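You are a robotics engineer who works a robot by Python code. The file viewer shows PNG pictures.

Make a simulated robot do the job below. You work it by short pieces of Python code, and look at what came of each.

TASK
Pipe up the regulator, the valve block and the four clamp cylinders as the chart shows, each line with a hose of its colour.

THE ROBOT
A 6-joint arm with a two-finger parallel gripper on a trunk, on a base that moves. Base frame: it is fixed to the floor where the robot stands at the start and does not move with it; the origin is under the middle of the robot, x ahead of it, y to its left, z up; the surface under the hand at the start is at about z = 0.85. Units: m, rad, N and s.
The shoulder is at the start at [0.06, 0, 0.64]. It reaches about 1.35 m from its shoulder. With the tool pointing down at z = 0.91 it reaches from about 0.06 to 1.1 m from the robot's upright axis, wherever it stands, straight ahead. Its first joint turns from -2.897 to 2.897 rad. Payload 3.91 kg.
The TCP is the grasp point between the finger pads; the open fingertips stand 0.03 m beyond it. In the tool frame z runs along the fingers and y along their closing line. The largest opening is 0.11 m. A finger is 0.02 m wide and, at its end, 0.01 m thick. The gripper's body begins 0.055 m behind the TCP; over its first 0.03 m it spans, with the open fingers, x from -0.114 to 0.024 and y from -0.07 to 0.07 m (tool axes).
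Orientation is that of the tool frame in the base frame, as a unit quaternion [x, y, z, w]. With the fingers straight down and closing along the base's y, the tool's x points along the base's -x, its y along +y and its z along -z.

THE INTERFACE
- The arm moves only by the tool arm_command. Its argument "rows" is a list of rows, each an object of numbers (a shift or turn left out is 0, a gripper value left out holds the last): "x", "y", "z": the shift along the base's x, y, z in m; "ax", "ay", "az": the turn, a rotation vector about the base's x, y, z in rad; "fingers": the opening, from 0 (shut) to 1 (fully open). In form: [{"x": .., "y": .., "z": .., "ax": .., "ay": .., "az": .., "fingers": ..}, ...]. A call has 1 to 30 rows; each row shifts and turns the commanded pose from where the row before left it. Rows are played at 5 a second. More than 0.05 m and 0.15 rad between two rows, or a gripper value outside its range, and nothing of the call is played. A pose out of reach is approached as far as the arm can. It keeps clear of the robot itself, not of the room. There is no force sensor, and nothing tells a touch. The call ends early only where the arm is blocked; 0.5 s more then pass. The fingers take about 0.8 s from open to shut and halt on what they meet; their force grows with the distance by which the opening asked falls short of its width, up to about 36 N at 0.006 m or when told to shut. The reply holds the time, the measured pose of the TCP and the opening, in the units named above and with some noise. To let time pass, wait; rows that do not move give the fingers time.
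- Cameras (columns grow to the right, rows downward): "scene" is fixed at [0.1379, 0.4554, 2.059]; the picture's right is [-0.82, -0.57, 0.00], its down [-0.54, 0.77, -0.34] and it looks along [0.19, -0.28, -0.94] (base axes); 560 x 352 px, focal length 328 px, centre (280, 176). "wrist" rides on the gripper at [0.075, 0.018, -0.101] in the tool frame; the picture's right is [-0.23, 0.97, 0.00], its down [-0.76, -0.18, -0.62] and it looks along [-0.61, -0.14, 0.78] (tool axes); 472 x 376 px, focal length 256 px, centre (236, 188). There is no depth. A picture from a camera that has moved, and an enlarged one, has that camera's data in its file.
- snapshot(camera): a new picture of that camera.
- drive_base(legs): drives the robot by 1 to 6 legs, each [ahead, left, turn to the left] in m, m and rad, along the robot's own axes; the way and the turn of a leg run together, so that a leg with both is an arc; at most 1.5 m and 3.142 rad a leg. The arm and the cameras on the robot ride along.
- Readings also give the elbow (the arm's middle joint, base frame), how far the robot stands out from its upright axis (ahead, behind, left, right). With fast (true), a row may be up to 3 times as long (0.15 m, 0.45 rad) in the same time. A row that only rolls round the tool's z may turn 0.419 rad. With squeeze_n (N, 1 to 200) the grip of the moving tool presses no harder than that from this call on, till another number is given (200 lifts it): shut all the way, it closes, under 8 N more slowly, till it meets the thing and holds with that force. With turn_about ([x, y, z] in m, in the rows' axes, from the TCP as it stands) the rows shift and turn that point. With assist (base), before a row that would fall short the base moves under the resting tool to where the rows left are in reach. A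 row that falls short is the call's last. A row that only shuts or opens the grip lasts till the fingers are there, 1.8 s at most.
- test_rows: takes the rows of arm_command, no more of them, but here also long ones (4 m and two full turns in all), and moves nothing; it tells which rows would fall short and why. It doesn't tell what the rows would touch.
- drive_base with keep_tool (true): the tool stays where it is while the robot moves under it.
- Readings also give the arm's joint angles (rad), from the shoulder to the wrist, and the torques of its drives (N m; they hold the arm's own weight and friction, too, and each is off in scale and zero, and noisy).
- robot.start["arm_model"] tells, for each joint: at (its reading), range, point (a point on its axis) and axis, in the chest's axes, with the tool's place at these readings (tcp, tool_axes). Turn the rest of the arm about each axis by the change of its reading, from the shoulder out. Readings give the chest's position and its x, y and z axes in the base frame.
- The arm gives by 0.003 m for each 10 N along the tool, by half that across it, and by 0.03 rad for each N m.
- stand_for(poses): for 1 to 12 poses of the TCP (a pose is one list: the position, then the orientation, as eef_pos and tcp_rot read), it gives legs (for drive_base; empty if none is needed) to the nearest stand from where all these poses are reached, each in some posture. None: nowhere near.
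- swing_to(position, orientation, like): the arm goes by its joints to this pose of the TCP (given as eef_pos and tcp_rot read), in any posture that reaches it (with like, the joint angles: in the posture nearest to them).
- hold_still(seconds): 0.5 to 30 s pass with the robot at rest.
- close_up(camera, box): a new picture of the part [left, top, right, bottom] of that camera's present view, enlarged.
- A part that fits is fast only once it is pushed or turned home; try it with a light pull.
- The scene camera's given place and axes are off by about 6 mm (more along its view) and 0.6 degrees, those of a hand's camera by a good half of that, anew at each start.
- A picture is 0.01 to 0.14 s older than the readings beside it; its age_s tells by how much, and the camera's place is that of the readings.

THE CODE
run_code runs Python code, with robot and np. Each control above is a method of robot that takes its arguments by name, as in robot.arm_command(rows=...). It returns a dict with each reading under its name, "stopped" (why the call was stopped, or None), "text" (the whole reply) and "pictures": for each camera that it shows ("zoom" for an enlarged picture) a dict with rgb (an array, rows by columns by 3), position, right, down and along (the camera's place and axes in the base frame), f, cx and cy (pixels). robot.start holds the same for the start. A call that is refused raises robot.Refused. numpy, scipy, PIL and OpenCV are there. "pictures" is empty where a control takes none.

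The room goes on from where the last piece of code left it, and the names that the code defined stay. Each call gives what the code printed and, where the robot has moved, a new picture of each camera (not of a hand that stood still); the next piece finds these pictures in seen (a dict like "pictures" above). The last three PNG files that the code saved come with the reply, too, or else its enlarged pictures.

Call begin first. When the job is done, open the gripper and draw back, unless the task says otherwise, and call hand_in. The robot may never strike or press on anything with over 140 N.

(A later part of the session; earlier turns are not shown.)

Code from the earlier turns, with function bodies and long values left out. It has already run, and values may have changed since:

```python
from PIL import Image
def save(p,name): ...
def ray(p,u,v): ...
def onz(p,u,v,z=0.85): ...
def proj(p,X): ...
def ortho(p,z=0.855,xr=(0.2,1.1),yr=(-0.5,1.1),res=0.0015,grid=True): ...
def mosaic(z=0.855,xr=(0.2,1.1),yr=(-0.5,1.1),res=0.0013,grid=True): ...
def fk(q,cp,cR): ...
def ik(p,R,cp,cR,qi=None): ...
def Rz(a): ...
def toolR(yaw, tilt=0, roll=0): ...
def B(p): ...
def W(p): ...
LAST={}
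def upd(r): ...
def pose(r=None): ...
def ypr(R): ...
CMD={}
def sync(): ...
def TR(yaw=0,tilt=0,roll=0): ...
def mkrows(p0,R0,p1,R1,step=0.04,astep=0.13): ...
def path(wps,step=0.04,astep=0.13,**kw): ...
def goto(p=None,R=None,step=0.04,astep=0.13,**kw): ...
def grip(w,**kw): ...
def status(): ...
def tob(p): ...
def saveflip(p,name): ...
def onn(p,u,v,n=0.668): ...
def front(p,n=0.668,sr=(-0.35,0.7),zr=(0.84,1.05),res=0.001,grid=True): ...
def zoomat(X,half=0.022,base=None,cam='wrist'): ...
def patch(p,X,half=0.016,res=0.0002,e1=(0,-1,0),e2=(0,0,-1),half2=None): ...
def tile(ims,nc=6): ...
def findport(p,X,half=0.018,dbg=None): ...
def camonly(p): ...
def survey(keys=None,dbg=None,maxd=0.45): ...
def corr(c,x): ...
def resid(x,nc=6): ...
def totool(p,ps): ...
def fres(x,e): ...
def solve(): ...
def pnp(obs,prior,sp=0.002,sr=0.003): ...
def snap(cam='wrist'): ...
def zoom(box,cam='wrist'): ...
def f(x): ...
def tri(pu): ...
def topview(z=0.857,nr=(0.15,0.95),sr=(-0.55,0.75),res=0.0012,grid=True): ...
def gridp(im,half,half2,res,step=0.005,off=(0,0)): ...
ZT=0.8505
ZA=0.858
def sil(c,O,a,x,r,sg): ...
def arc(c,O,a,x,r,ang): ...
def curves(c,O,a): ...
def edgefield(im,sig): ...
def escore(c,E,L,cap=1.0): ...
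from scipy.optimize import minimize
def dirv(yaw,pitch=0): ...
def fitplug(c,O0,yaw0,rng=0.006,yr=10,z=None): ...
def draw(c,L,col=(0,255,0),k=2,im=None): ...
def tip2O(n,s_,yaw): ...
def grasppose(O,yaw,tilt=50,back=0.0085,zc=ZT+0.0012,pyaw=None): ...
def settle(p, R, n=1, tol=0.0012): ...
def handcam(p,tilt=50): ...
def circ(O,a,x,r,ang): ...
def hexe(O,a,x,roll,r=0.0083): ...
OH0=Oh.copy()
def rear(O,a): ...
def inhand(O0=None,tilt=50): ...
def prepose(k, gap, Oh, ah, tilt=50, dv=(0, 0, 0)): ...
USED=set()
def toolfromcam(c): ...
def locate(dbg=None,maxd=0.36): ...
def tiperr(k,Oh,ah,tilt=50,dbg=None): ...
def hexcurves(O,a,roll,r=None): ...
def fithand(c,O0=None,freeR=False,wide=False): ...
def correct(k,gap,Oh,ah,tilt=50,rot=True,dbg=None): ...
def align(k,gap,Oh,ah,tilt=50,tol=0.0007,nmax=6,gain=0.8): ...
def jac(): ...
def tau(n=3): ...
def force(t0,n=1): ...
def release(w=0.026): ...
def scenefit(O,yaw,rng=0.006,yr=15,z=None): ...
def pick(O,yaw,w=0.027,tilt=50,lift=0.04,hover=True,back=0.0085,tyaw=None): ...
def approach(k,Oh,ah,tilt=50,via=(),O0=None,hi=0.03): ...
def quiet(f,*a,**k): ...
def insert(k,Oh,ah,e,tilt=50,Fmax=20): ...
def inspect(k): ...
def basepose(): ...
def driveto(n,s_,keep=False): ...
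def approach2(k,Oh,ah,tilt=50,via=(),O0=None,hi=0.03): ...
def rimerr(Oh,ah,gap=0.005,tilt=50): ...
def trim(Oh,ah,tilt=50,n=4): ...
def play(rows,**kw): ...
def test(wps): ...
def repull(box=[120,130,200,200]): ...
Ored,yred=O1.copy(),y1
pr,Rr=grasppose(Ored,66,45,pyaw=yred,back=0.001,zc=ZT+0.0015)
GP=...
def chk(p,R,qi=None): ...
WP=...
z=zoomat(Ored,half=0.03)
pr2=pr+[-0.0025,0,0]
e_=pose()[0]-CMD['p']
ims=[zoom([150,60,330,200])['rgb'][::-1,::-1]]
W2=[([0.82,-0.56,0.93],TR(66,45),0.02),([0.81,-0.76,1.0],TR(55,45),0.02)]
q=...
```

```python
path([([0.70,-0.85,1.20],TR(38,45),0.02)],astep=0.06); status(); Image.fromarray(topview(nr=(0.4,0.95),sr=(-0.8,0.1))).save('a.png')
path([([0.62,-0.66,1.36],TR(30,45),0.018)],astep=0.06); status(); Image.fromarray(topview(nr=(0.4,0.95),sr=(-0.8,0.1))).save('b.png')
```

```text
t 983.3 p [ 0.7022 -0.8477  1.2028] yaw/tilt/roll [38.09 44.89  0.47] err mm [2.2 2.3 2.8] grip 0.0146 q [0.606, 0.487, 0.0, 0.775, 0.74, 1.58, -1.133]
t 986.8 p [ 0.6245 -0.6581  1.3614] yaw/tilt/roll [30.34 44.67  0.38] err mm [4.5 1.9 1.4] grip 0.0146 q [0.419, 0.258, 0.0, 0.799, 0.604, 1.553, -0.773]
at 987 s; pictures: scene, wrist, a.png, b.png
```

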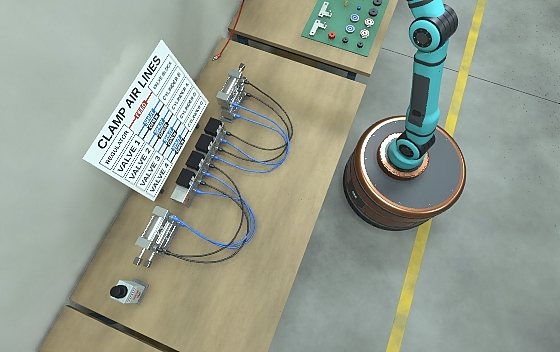

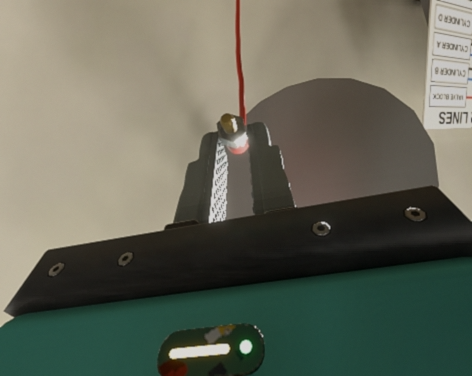

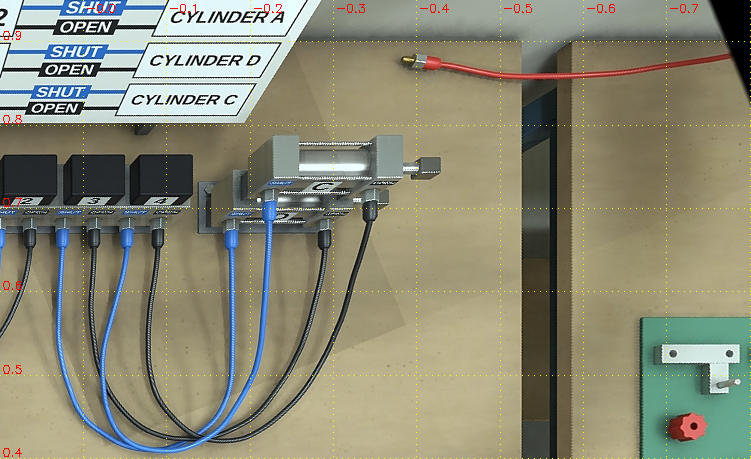

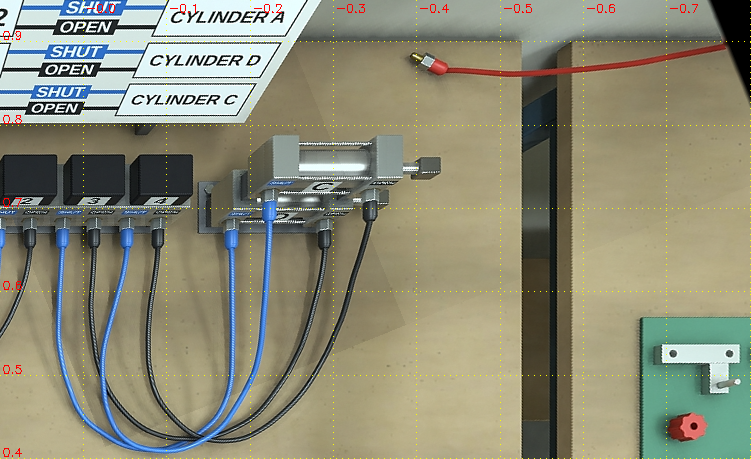

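```python
L1=snap(); print(LAST['joint torques'])
goto(CMD['p']+[-0.09,-0.03,0],step=0.015); upd(robot.hold_still(seconds=0.5)); status(); print(LAST['joint torques'])
L2=snap()
goto(CMD['p']+[-0.05,0.0,-0.05],step=0.015); upd(robot.hold_still(seconds=0.5)); L3=snap()
Image.fromarray(tile([L1['rgb'],L2['rgb'],L3['rgb']],3)).save('a.png')
for L in(L1,L2,L3): print(L['position'].round(3))
```

```text
[-1.21, -33.79, -0.34, -16.82, 1.47, -1.09, 0.17]
t 990.6 p [ 0.5309 -0.6895  1.3616] yaw/tilt/roll [30.36 44.81  0.44] err mm [0.9 0.5 1.6] grip 0.0146 q [0.532, 0.112, 0.0, 0.998, 0.66, 1.573, -0.883]
[-1.31, -27.02, -0.25, -18.33, 1.51, -0.91, 0.15]
[ 0.507 -0.708  1.386]
[ 0.413 -0.738  1.385]
[ 0.365 -0.737  1.337]
at 993 s; pictures: scene, wrist, a.png
```

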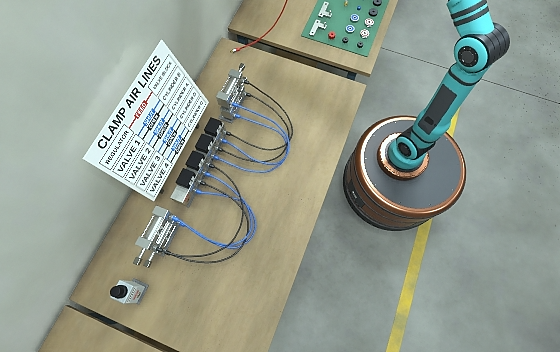

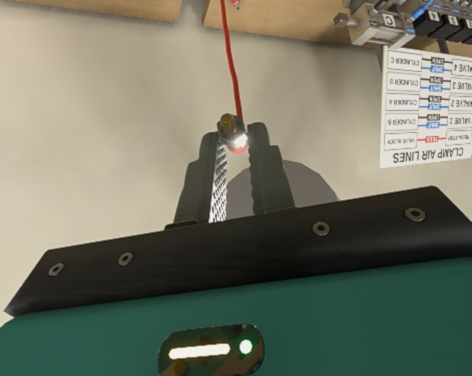

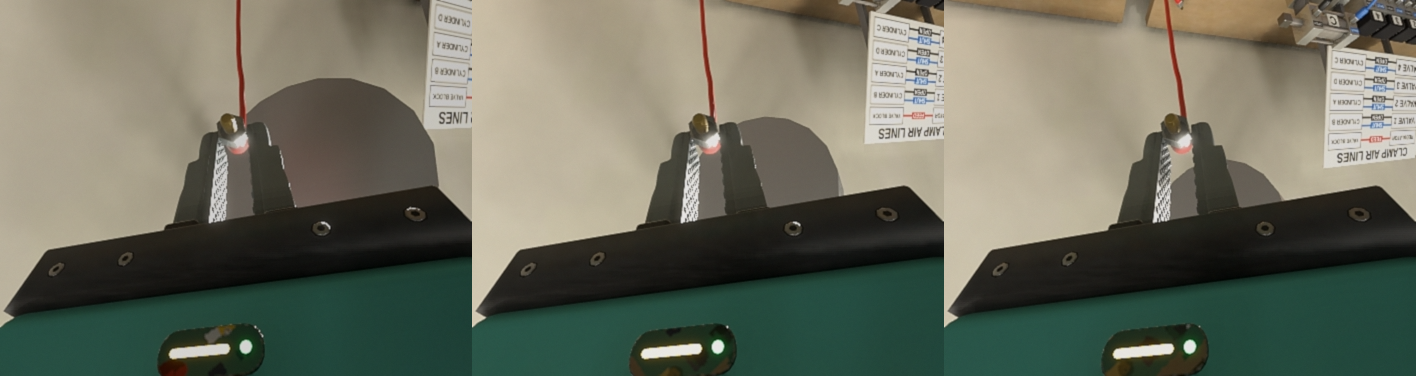

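```python
X,res=tri([(L1,(322,183)),(L2,(291,194)),(L3,(276,226))]); print(X,res)
for L,r_ in((L1,105),(L2,77),(L3,67)): print(r_/L['f']*((X-L['position'])@L['along']))
for p_,R_ in [([0.6245,-0.658,1.361],TR(30,45)),([0.70,-0.85,1.20],TR(38,45)),([0.66,-0.755,1.28],TR(34,45)),([0.55,-0.52,1.48],TR(-90,90)),([0.55,-0.58,1.37],TR(-90,70)),([0.55,-0.45,1.48],TR(-80,90)),([0.54,-0.30,1.43],TR(-50,80))]:
    G=np.array(p_)+np.r_[GP,[[0,0,0.03]]]@R_.T; print(p_,np.linalg.norm(G-X,axis=1).min().round(3))
goto([0.40,-0.62,1.33],TR(5,50)); L4=snap(); saveflip(L4,'a.png')
Image.fromarray(topview(nr=(0.2,0.95),sr=(-0.8,0.1))).save('b.png')
```

```text
[ 0.71040314 -0.53655897  1.3600269 ] [np.float64(0.0047118382022091785), np.float64(0.001653353725865823), np.float64(0.006141768716253812)]
0.10458571270504964
0.1060105339686822
0.10210437529770311
[0.6245, -0.658, 1.361] 0.131
[0.7, -0.85, 1.2] 0.234
[0.66, -0.755, 1.28] 0.143
[0.55, -0.52, 1.48] 0.157
[0.55, -0.58, 1.37] 0.105
[0.55, -0.45, 1.48] 0.204
[0.54, -0.3, 1.43] 0.27
at 995 s; pictures: scene, wrist, a.png, b.png
```

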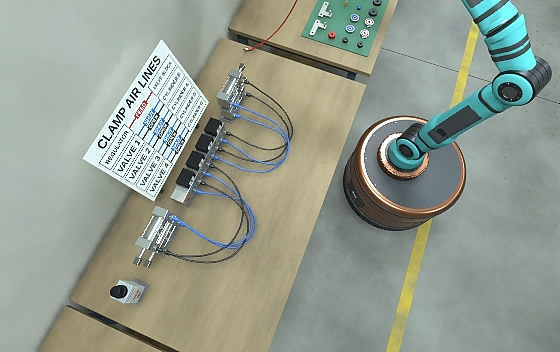

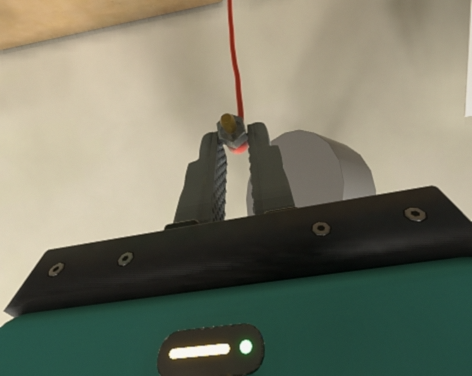

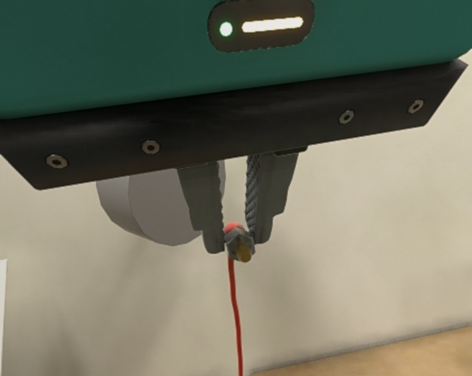

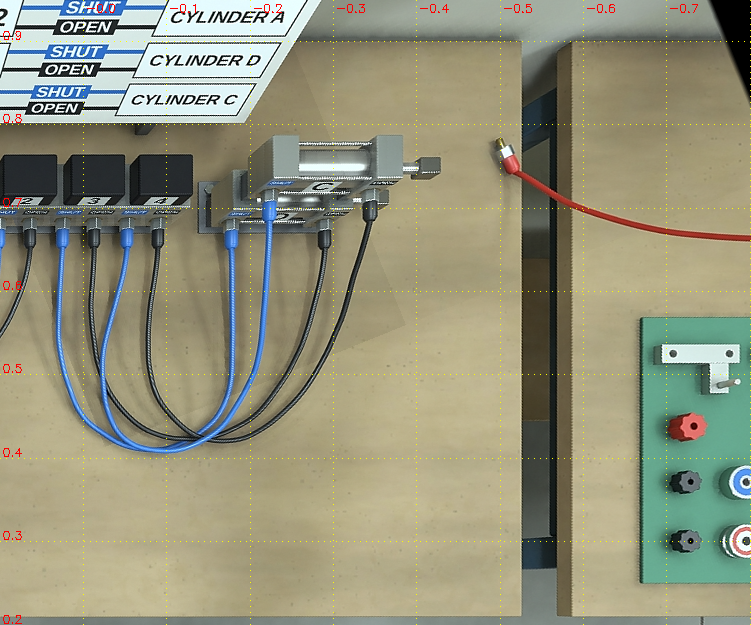

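```python
W3=[([0.38,-0.45,1.36],TR(-10,45),0.015),([0.33,-0.42,1.47],TR(-30,45),0.012),([0.29,-0.40,1.50],TR(-55,45),0.01)]
q=None
for p_,R_,_ in W3: q=chk(p_,R_,q)
test(W3)
path(W3,astep=0.06); upd(robot.hold_still(seconds=5)); status()
Image.fromarray(topview(nr=(0.15,0.95),sr=(-0.8,0.1))).save('b.png')
```

```text
[ 0.38 -0.45  1.36] q [-0.13 -0.29  0.    1.41 -0.23  1.27  0.3 ] err 0.0 edge 0.343 wrist [ 0.237 -0.425  1.505] grip n max 0.444 z min 1.36
[ 0.33 -0.42  1.47] q [-0.37 -0.18  0.    1.07 -0.6   1.68  0.66] err 0.0 edge 0.328 wrist [ 0.204 -0.348  1.615] grip n max 0.409 z min 1.47
[ 0.29 -0.4   1.5 ] q [-0.54 -0.08  0.    0.9  -0.92  2.04  0.96] err 0.0 edge 0.313 wrist [ 0.207 -0.281  1.645] grip n max 0.375 z min 1.5
would fall short: row 3 (row 3: joint 5 at its end (1 is at the shoulder); short by 0.006 m and 0.052 rad; no clear posture reaches the last pose from here; it does with the base 0.071 m ahead and 0.071 to the left; it does with the tool turned by [0.14, -0.122, 0.192] rad about the base axes; with assist the robot looks for a place from which the rows are in reach)
t 1007.5 p [ 0.296  -0.4022  1.4985] yaw/tilt/roll [-52.42  45.2    0.1 ] err mm [ 6.  -2.2 -1.5] grip 0.0146 q [-0.532, -0.089, 0.0, 0.902, -0.895, 2.011, 0.93]
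at 1011 s; pictures: scene, wrist, b.png
```

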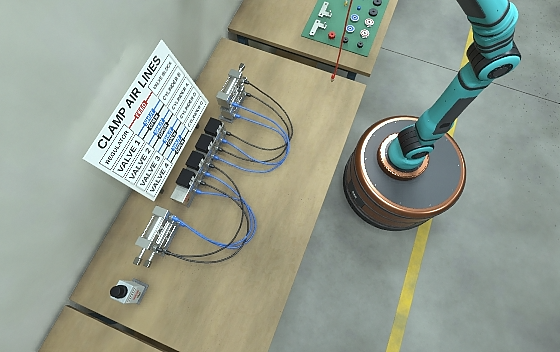

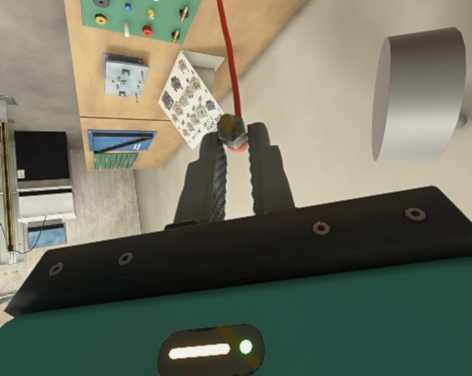

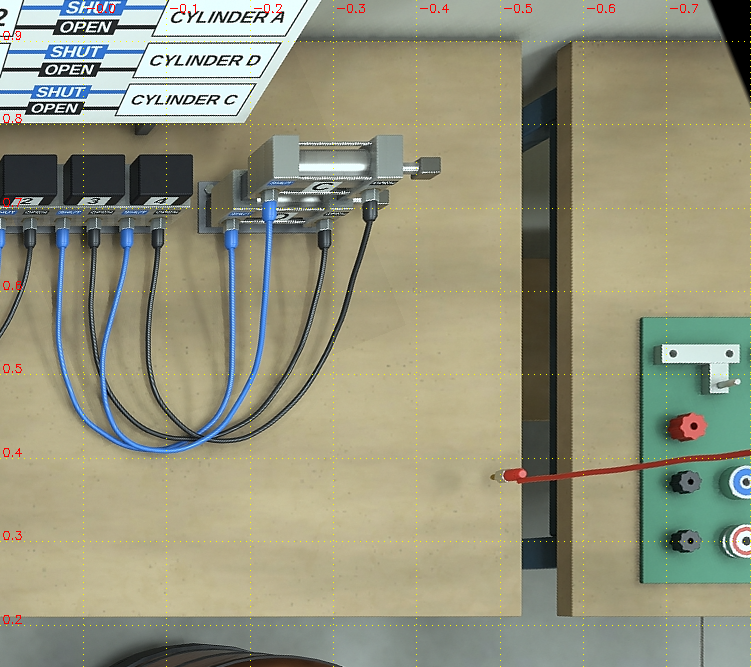

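```python
sync()
W4=[([0.27,-0.38,1.47],TR(-42,45),0.008),([0.28,-0.30,1.36],TR(-45,45),0.015)]
test(W4); path(W4,astep=0.06); status()
Image.fromarray(topview(nr=(0.15,0.75),sr=(-0.6,0.7))).save('a.png')
driveto(-0.19,0.0); status()
Image.fromarray(topview(nr=(0.15,0.75),sr=(-0.6,0.7))).save('b.png')
```

```text
every row is in reach
t 1017.6 p [ 0.2803 -0.3014  1.3611] yaw/tilt/roll [-44.99  44.68   0.24] err mm [ 0.3 -1.4  1.1] grip 0.0146 q [-0.766, -0.215, 0.0, 1.337, -0.831, 1.878, 1.244]
base [-0.189  0.005  0.007]
t 1022.4 p [0.2534 0.1744 1.3623] yaw/tilt/roll [-45.53  44.88   0.26] err mm [0. 0. 0.] grip 0.0146 q [-0.766, -0.216, 0.0, 1.337, -0.833, 1.878, 1.244]
at 1022 s; pictures: scene, wrist, a.png, b.png
```

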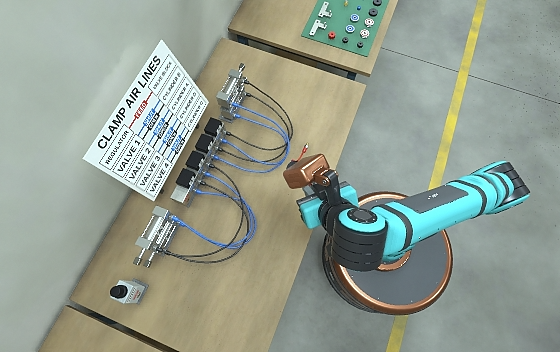

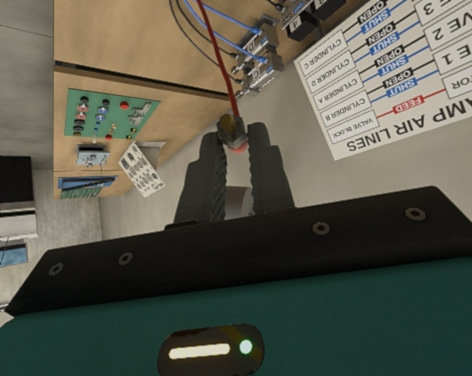

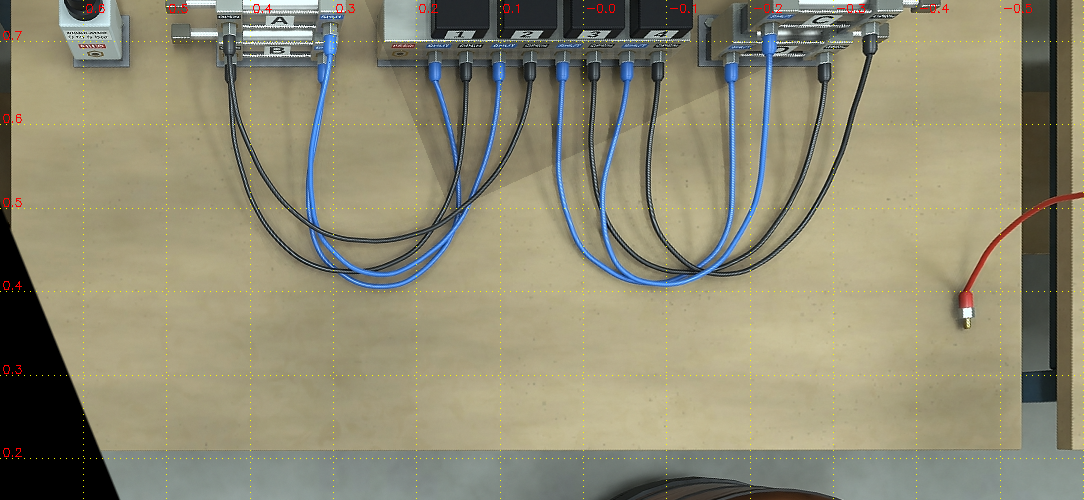

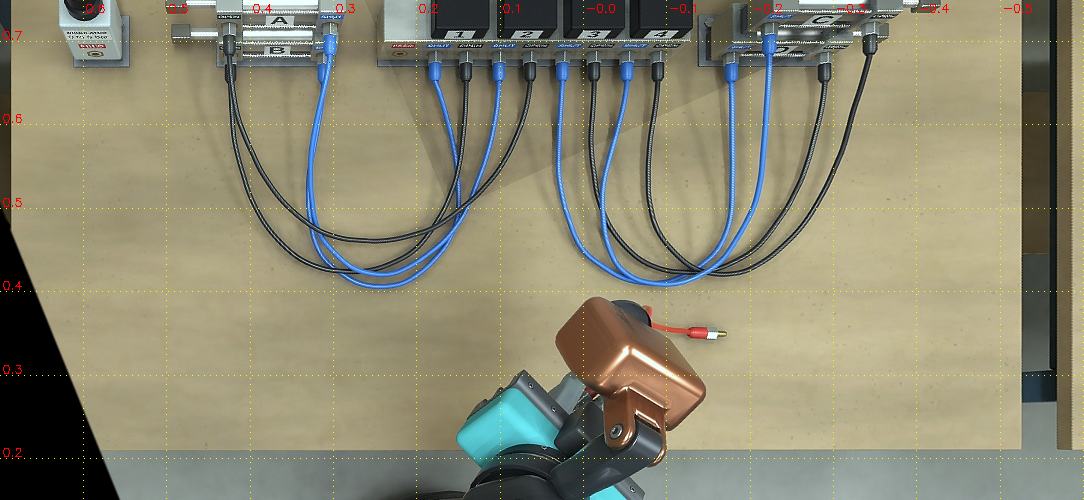

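```python
goto([0.28,0.22,1.30],TR(-45,45),step=0.015)
driveto(-0.19,0.34,keep=True); status()
pl,Rl=grasppose(np.array([0.32,0.585,ZA]),-85,45,back=0,zc=ZT+0.002)
W5=[([0.30,0.40,1.18],TR(-65,45),0.02),([0.31,0.54,1.02],TR(-80,45),0.02),(pl+[0,0,0.02],Rl,0.02),(pl,Rl,0.008)]
test(W5); path(W5,astep=0.08); status()
grip(0.028); goto(CMD['p']+[0,0,0.02],step=0.01); goto(CMD['p']+[0,0,0.15]); goto([0.33,0.35,1.12],TR(-70,50))
Image.fromarray(topview()).save('b.png')
```

```text
base [-0.191  0.329  0.008]
t 1031.5 p [0.2785 0.215  1.2994] yaw/tilt/roll [-44.64  44.99  -0.07] err mm [0. 0. 0.] grip 0.0146 q [0.059, -0.396, 0.0, 1.599, -0.51, 1.332, 0.696]
every row is in reach
t 1039.3 p [0.3179 0.6017 0.8813] yaw/tilt/roll [-8.491e+01  4.487e+01  3.000e-02] err mm [-0.9  2.6  0.5] grip 0.0146 q [-0.744, 0.072, 0.0, 1.957, -0.592, 1.651, 2.358]
at 1044 s; pictures: scene, wrist, b.png
```

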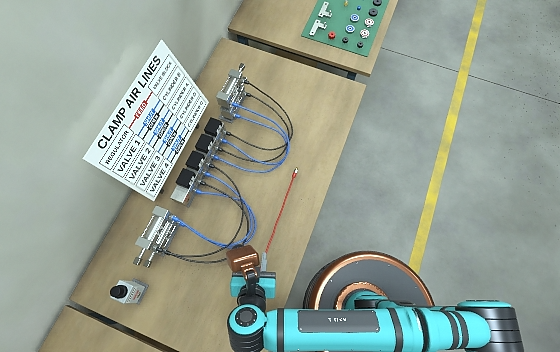

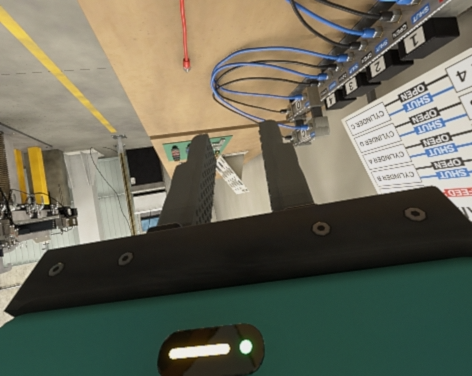

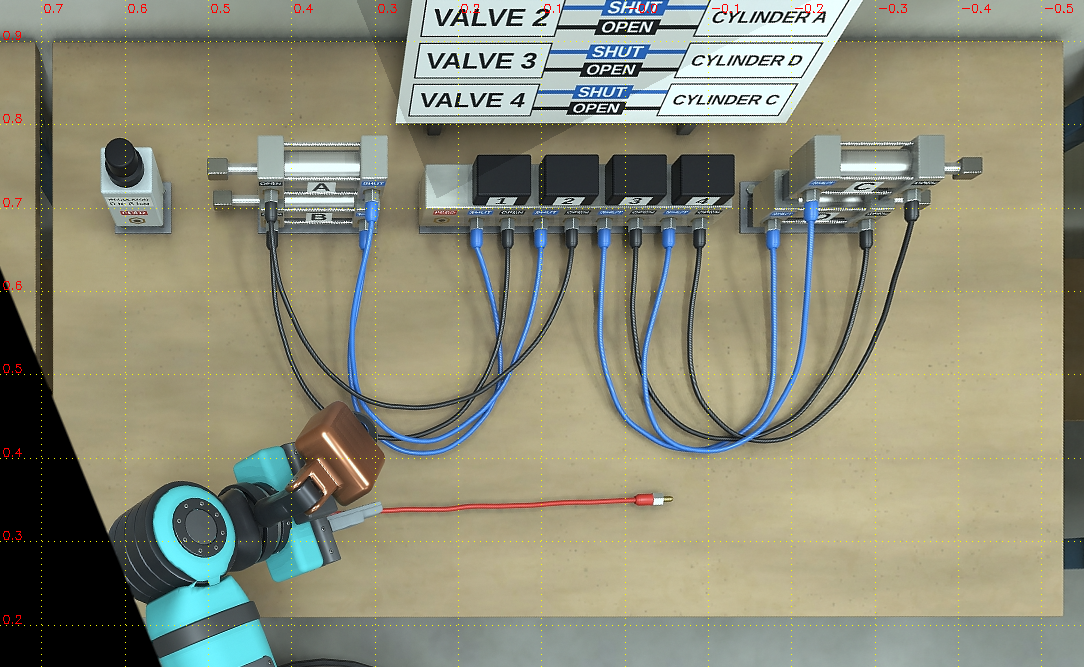

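```python
O1,y1,im=scenefit([0.351,-0.032,ZA],-88)
driveto(-0.19,0.22)
Oh,ah=pick(O1,y1); status()
Oh,ah,e=approach2('VF',Oh,ah,via=[([0.36,0.08,1.08],TR(-70,50)),([0.48,0.17,1.12],TR(-25,50)),([0.56,0.22,1.04],TR(0,50))])
print(trim(Oh,ah))
Image.fromarray(topview()).save('b.png')
```

```text
scene [ 0.3511 -0.031   0.858 ] -88.1 0.9
base [-0.193  0.226  0.008]
offset [-0.  -0.8 -0.5] final [-0.7  0.9 -0.3]
grip 0.015
grip 0.015
hand: dO mm [ 0.22 -0.21  0.21] yaw -0.2 pitch -0.7 roll 4.3 dr 0.00 score 0.81 tip [ 0.22 -0.31 -0.07]
t 1053.6 p [ 0.3519 -0.0052  0.9188] yaw/tilt/roll [-88.02  49.81  -0.22] err mm [ 1.6 -0.  -0.4] grip 0.015 q [0.168, -0.14, 0.0, 2.131, -0.956, 1.164, 1.789]
hand: dO mm [ 0.17 -0.16  0.3 ] yaw -0.6 pitch -0.0 roll -2.4 dr 0.00 score 0.83 tip [ 0.16 -0.41  0.3 ]
VF tip-port [-12.4    1.93  -9.65] yaw -0.5 pitch 0.7 ['VF']
VF tip-port [-9.41  2.31 -7.98] yaw -0.5 pitch 0.6 ['VF']
no ports seen
VF tip-port [-10.64   1.37  -7.1 ] yaw -0.5 pitch 0.6 []
aims [[621.6 226.8 922.7]
 [621.1 226.  922.2]]
no ports seen
VF tip-port mm [-4.77  0.81  2.16] axis yaw -0.5 pitch 0.7 []
t 1064.2 p [0.6153 0.2283 0.9228] yaw/tilt/roll [3.000e-02 5.066e+01 7.000e-02] err mm [-1.1  1.9  0.3] grip 0.015 q [0.009, 0.031, 0.0, 1.95, -0.005, 0.272, 0.009]
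rim: port-tip dy -1.50 dz -2.25 score 0.99
rim: port-tip dy 0.60 dz -0.60 score 0.94
rim: port-tip dy 0.60 dz -0.60 score 0.94
rim: port-tip dy 0.30 dz 0.15 score 0.96
True
at 1067 s; pictures: scene, wrist, appr.png, trim.png, b.png
```

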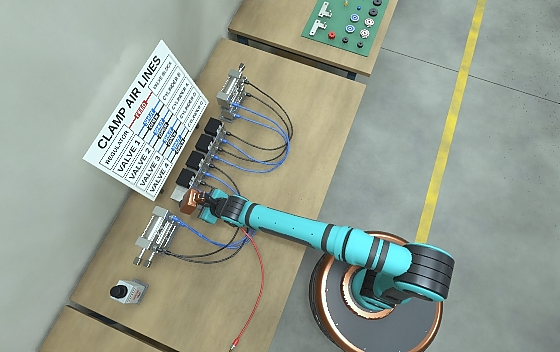

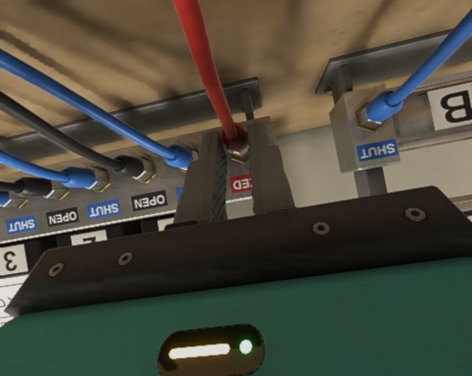

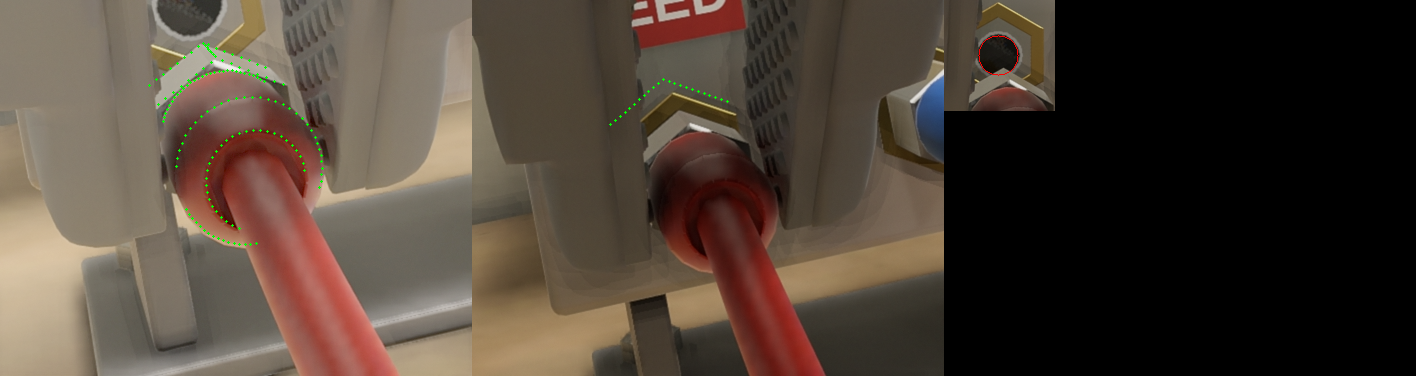

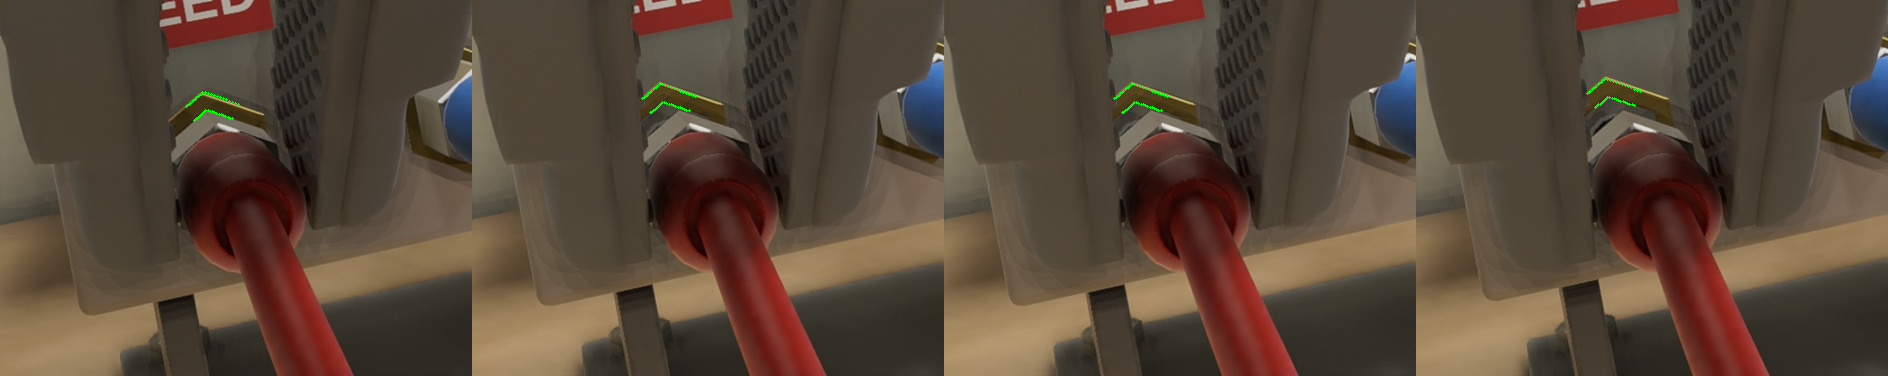

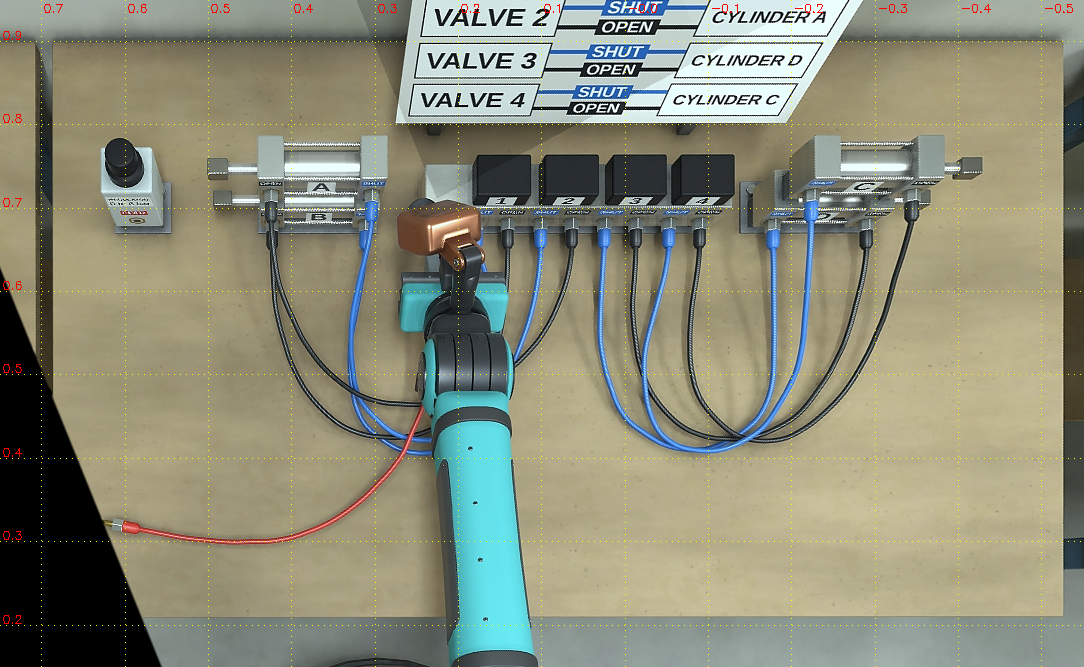

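```python
ok=insert('VF',Oh,ah,e)
repull([100,185,180,235])
```

```text
cmd   8.0  F [ 1.5 -0.7 -1.9]  tip [ 2.7 -0.2 -0.9] yaw -0.5 pitch 0.8
  cmd  12.0  F [ 4.1  0.6 -0.4]  tip [ 5.2  0.4 -0.6] yaw -0.5 pitch 0.6
  cmd  15.0  F [10.6  0.2  0.6]  tip [ 9.3 -0.4 -0.6] yaw -0.5 pitch 0.3
  cmd  17.0  F [14.   0.9  1. ]  tip [ 8.9 -0.4 -1.4] yaw -0.6 pitch 0.1
  cmd  20.0  F [10.1  0.8  0.9]  tip [12.5 -0.5 -0.9] yaw -0.7 pitch 0.2
  cmd  22.0  F [15.5 -0.4  0.5]  tip [12.2 -0.6 -0.1] yaw -0.4 pitch -0.1
  cmd  24.0  F [23.  -1.1  1.3]  tip [12.3 -0.6 -0.5] yaw -0.5 pitch -0.4
  cmd  16.7  F [-4.6 -1.8 -0.8]  tip [12.5  0.2  1.3] yaw -0.4 pitch 0.8
  cmd  15.2  F [-11.7   0.5  -1.7]  tip [12.2  0.3  0. ] yaw -0.6 pitch 1.2
  cmd  18.1  F [ 0.8 -1.7 -0.4]  tip [12.3 -0.9 -0.8] yaw -0.4 pitch 0.6
VF HOLDS
pull [-6.7 -1.2 -0.6] picture shift px [0.46 0.58] mm per px 0.106
at 1082 s; pictures: scene, wrist, 3572_zoom.png, 3576_zoom.png, 3580_zoom.png
```

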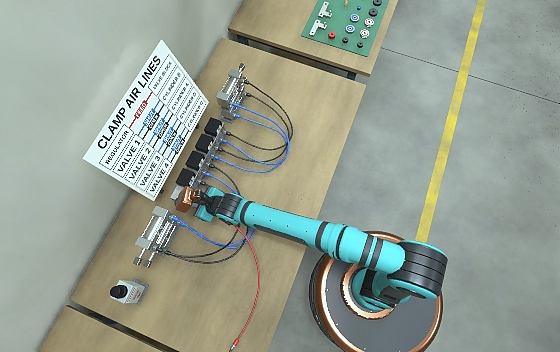

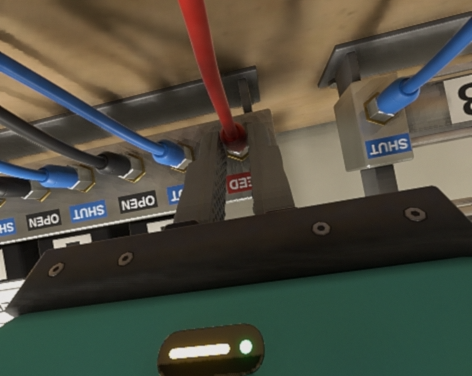

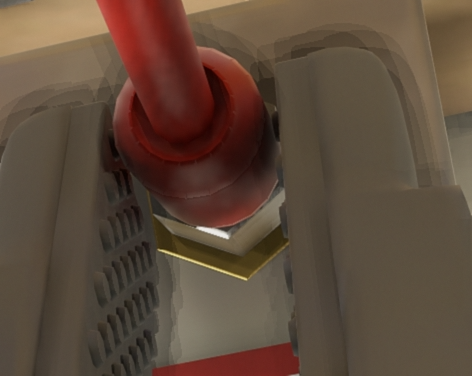

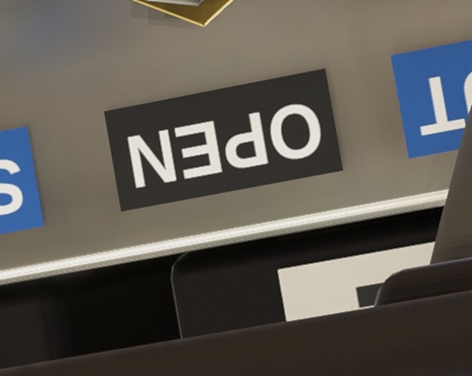

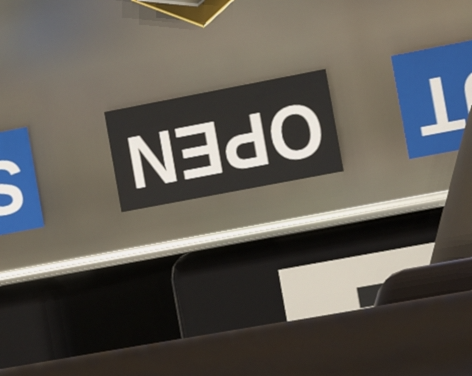

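```python
release(0.022); USED.add('VF'); inspect('VF')
goto([0.50,0.22,1.12]); goto([0.38,0.22,1.12],TR(60,50))
driveto(-0.19,0.34)
O1,y1,im=scenefit([0.318,0.603,ZA],80)
p,R=grasppose(O1,y1); grip(0.03)
path([(p+[0,0,0.12],R),(p+[0,0,0.035],R,0.03)]); status()
z=zoomat(O1,half=0.025)
Image.fromarray(tile([im,draw(z,curves(z,O1,dirv(y1)),k=1)[::-1,::-1]],2)).save('a.png')
```

```text
base [-0.19   0.338  0.014]
scene [0.3189 0.6024 0.858 ] 78.8 0.87
t 1093.8 p [0.3132 0.5801 0.9132] yaw/tilt/roll [7.867e+01 5.016e+01 4.000e-02] err mm [-0.8  2.3 -0.4] grip 0.03 q [-0.195, -0.248, 0.0, 2.236, 0.991, 1.002, -1.669]
at 1094 s; pictures: scene, wrist, insp.png, a.png
```

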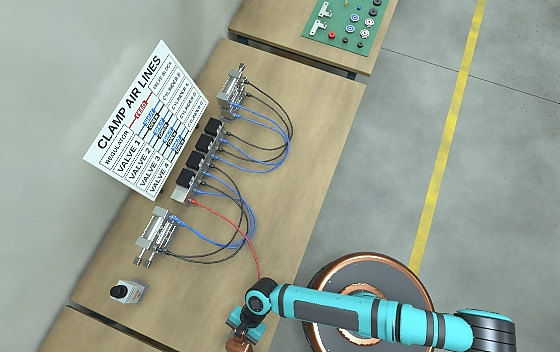

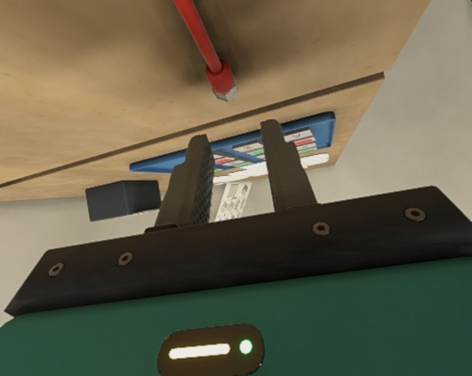

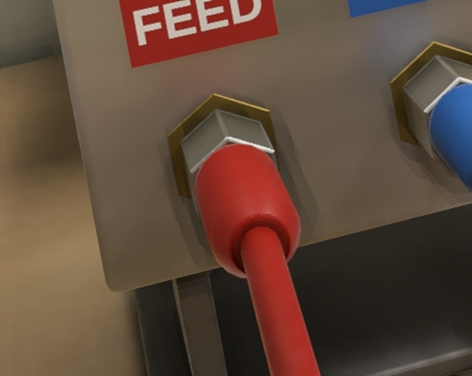

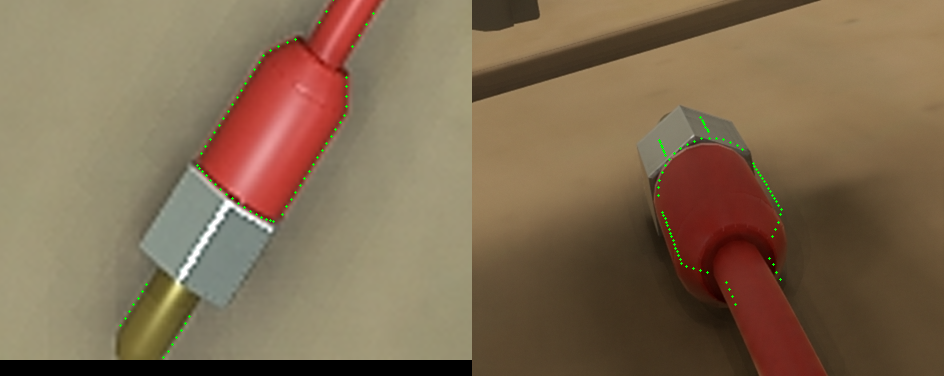

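```python
Oh,ah=pick(O1,y1,hover=False); status()
Oh,ah,e=approach2('RF',Oh,ah,via=[([0.38,0.60,1.0],TR(60,50)),([0.53,0.60,1.0],TR(15,50))])
print(trim(Oh,ah))
Image.fromarray(topview()).save('b.png')
```

```text
offset [-1.1  1.1  0.2] final [ 0.2  0.2 -0. ]
grip 0.0145
grip 0.0145
hand: dO mm [-1.12 -0.09 -0.55] yaw -0.0 pitch -0.4 roll -1.1 dr -0.00 score 0.82 tip [-1.12 -0.1  -0.74]
t 1098.6 p [0.3148 0.5787 0.919 ] yaw/tilt/roll [78.74 50.16  0.19] err mm [-0.3  1.9  0.5] grip 0.0145 q [-0.19, -0.248, 0.0, 2.224, 0.983, 1.014, -1.655]
hand: dO mm [-0.2  -0.57 -2.48] yaw -0.7 pitch -4.5 roll -0.8 dr -0.00 score 0.75 tip [-0.28 -0.89 -4.42]
RF tip-port [ -9.98   2.84 -13.49] yaw -0.4 pitch -4.1 ['RF']
no ports seen
RF tip-port [-8.61  1.23 -7.14] yaw -0.3 pitch 0.3 []
no ports seen
RF tip-port [-10.86   0.74  -5.52] yaw -0.4 pitch 0.2 []
aims [[618.3 577.7 923.8]]
no ports seen
RF tip-port mm [-3.57 -1.57  3.86] axis yaw -0.4 pitch 0.3 []
t 1108.6 p [0.6136 0.5791 0.9245] yaw/tilt/roll [2.500e-01 5.468e+01 3.000e-02] err mm [0.4 1.4 0.7] grip 0.0145 q [-0.382, 0.093, 0.0, 1.897, -0.958, 0.387, 1.155]
rim: port-tip dy -1.05 dz -1.50 score 0.82
rim: port-tip dy -1.05 dz -1.50 score 0.82
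rim: port-tip dy -1.05 dz -1.50 score 0.83
rim: port-tip dy -1.05 dz -1.50 score 0.86
False
at 1113 s; pictures: scene, wrist, appr.png, trim.png, b.png
```

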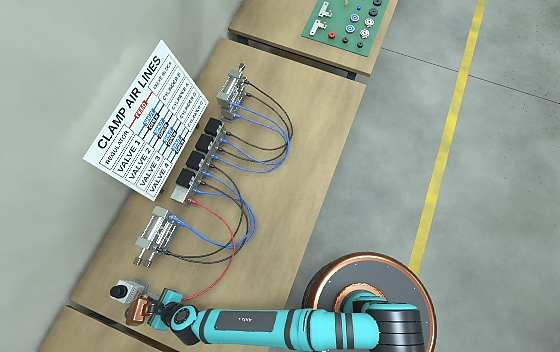

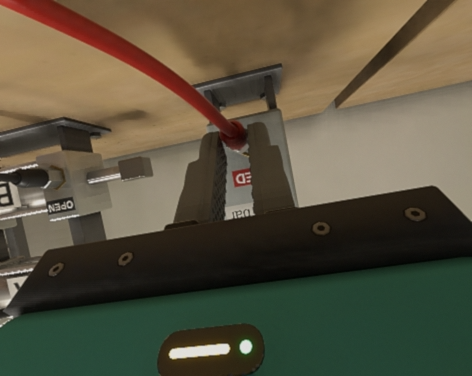

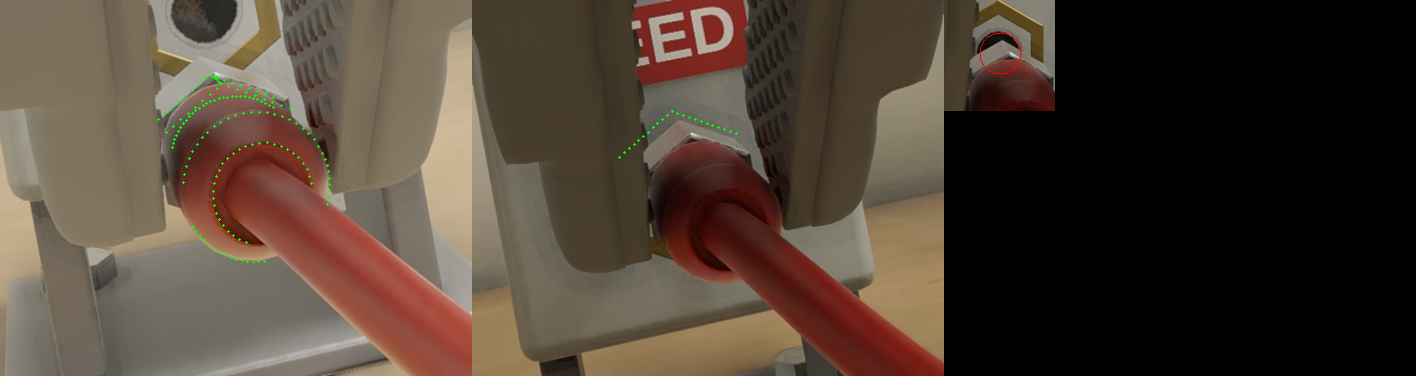

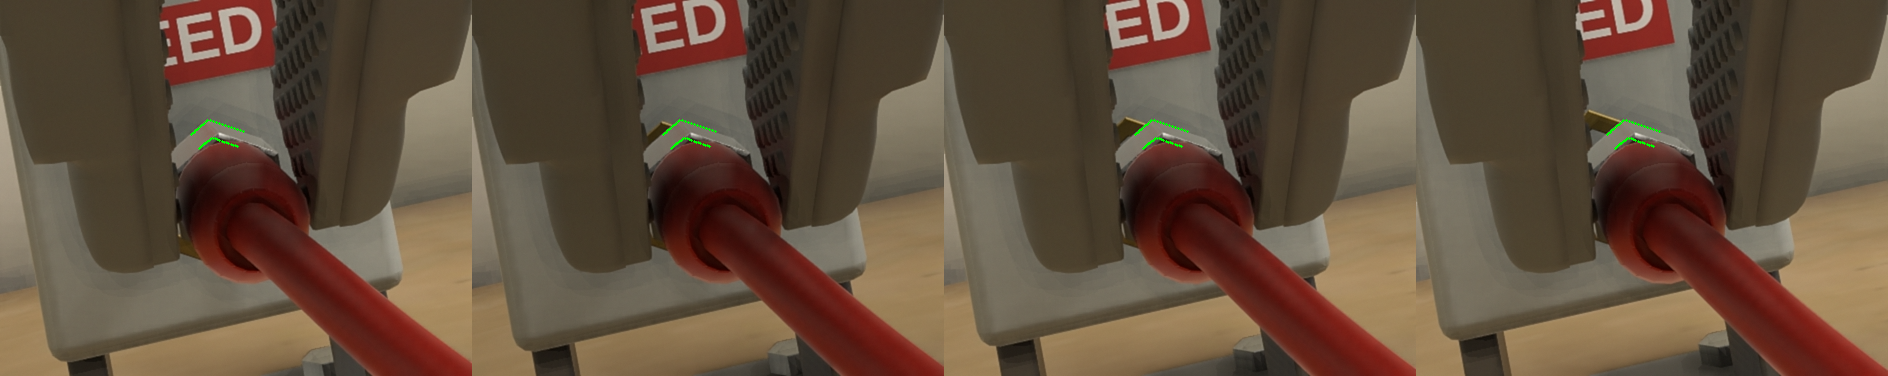

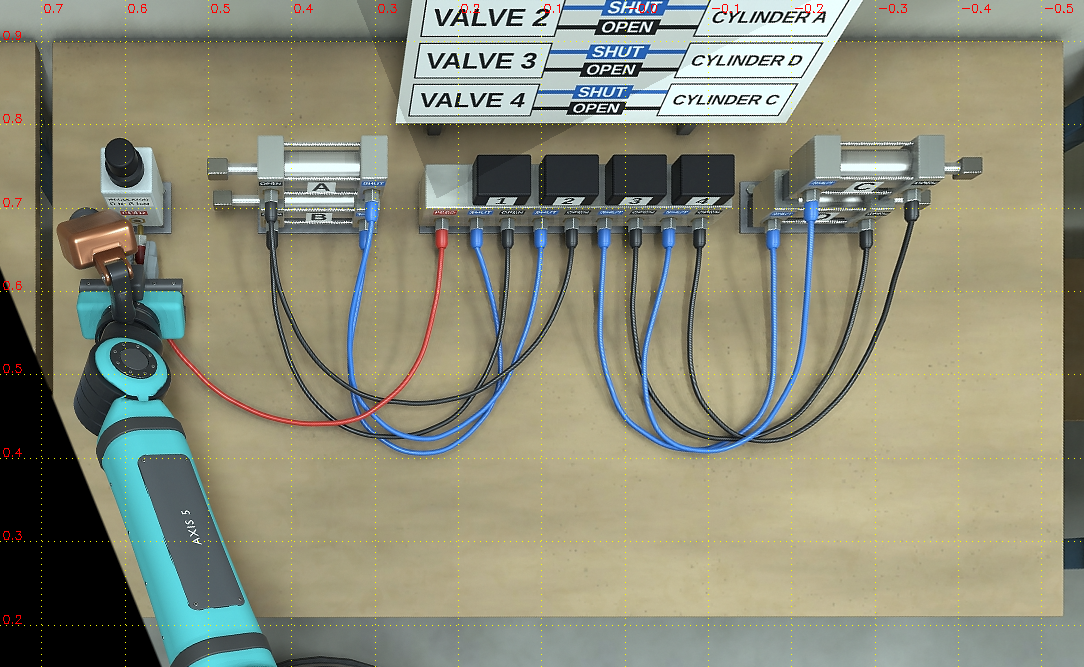

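```python
goto(CMD['p']+[-0.03,0,0],step=0.01)
goto([0.57,0.56,0.93],TR(0,50)); upd(robot.hold_still(seconds=0.5))
Oh1,ah1,im1=inhand()
goto([0.56,0.58,0.95],TR(0,35)); upd(robot.hold_still(seconds=0.5))
Oh2,ah2,im2=inhand()
Image.fromarray(tile([im1,im2],2)).save('a.png')
```

```text
hand: dO mm [-0.11 -0.77 -2.26] yaw -1.4 pitch -4.0 roll -0.7 dr -0.01 score 0.74 tip [-0.18 -1.4  -4.  ]
hand: dO mm [-0.77 -0.34 -2.24] yaw -0.4 pitch -3.8 roll -12.9 dr 0.00 score 0.75 tip [-0.83 -0.53 -3.9 ]
at 1116 s; pictures: scene, wrist, a.png
```

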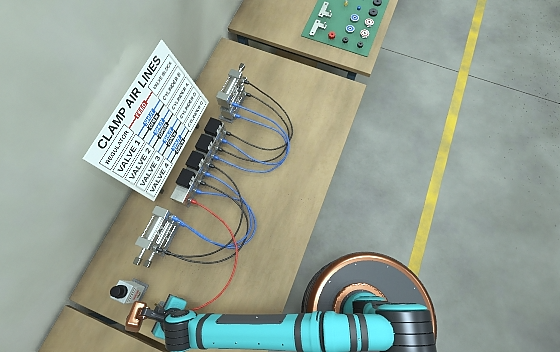

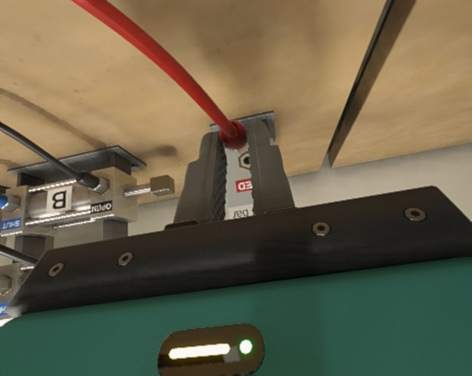

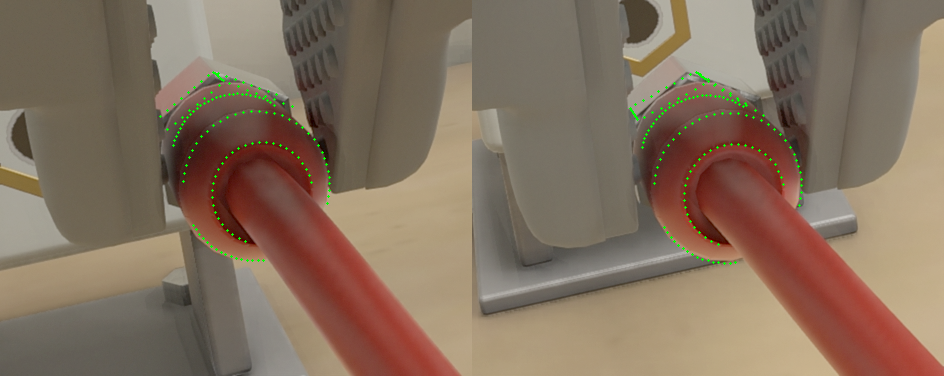

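```python
def fitlocal(c,x0):
    sc=c['f']/0.14*0.001
    def mk(x): return OH0+np.array(x[:3])/1000,dirv(x[3]*3,x[4]*3)
    def hx(x): return hexcurves(*mk(x),x[5]*8)
    def F(x,E): return -escore(c,E,rear(*mk(x)),cap=0.35)*0.6-0.4*escore(c,E,hx(x),cap=0.5)+0.004*((x[0]/1.5)**2+(x[1]/0.5)**2+(x[3]*3/3)**2+(x[4]*3/2)**2)
    x=np.array(x0,float)
    for s_,h in((0.2,0.2),(0.12,0.1)):
        E=edgefield(c['rgb'],s_*sc); r_=minimize(F,x,args=(E,),method='Nelder-Mead',options=dict(initial_simplex=x+np.r_[np.zeros((1,6)),np.eye(6)*h],xatol=0.02,fatol=2e-4)); x=r_.x
    O,a=mk(x); print(np.round(x[:3],2),np.round([x[3]*3,x[4]*3,x[5]*8],1),round(-r_.fun,2),((O+0.025*a-OH0-[0.025,0,0])*1000).round(2))
    im=draw(c,rear(O,a)+hx(x),k=1); return O,a,(255*(im/255.)**0.6).astype(np.uint8)[::-1,::-1]
Oh,ah,im1=fitlocal(handcam(zoom([195,100,275,164])),[-0.8,-0.1,-0.9,0,0,0])
p,R=prepose('RF',0.010,Oh,ah,50,[0,0.002,-0.008])
path([(p+[-0.02,0,0.0],R,0.02),(p,R,0.01)]); upd(robot.hold_still(seconds=0.5))
Oh,ah,im2=fitlocal(handcam(zoom([195,100,275,164])),[-0.8,-0.1,-0.9,0,0,0])
e,a=tiperr('RF',Oh,ah)
Image.fromarray(tile([im1,im2],2)).save('a.png')
```

```text
[-0.85 -0.14 -0.84] [0.6 0.8 0.7] 0.75 [-0.85  0.1  -0.49]
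[-0.79  0.04 -0.74] [ 0.5 -0.5 -0.4] 0.83 [-0.79  0.26 -0.95]
no ports seen
RF tip-port mm [-10.49   4.69  -6.86] axis yaw 0.2 pitch -1.3 []
at 1119 s; pictures: scene, wrist, a.png
```

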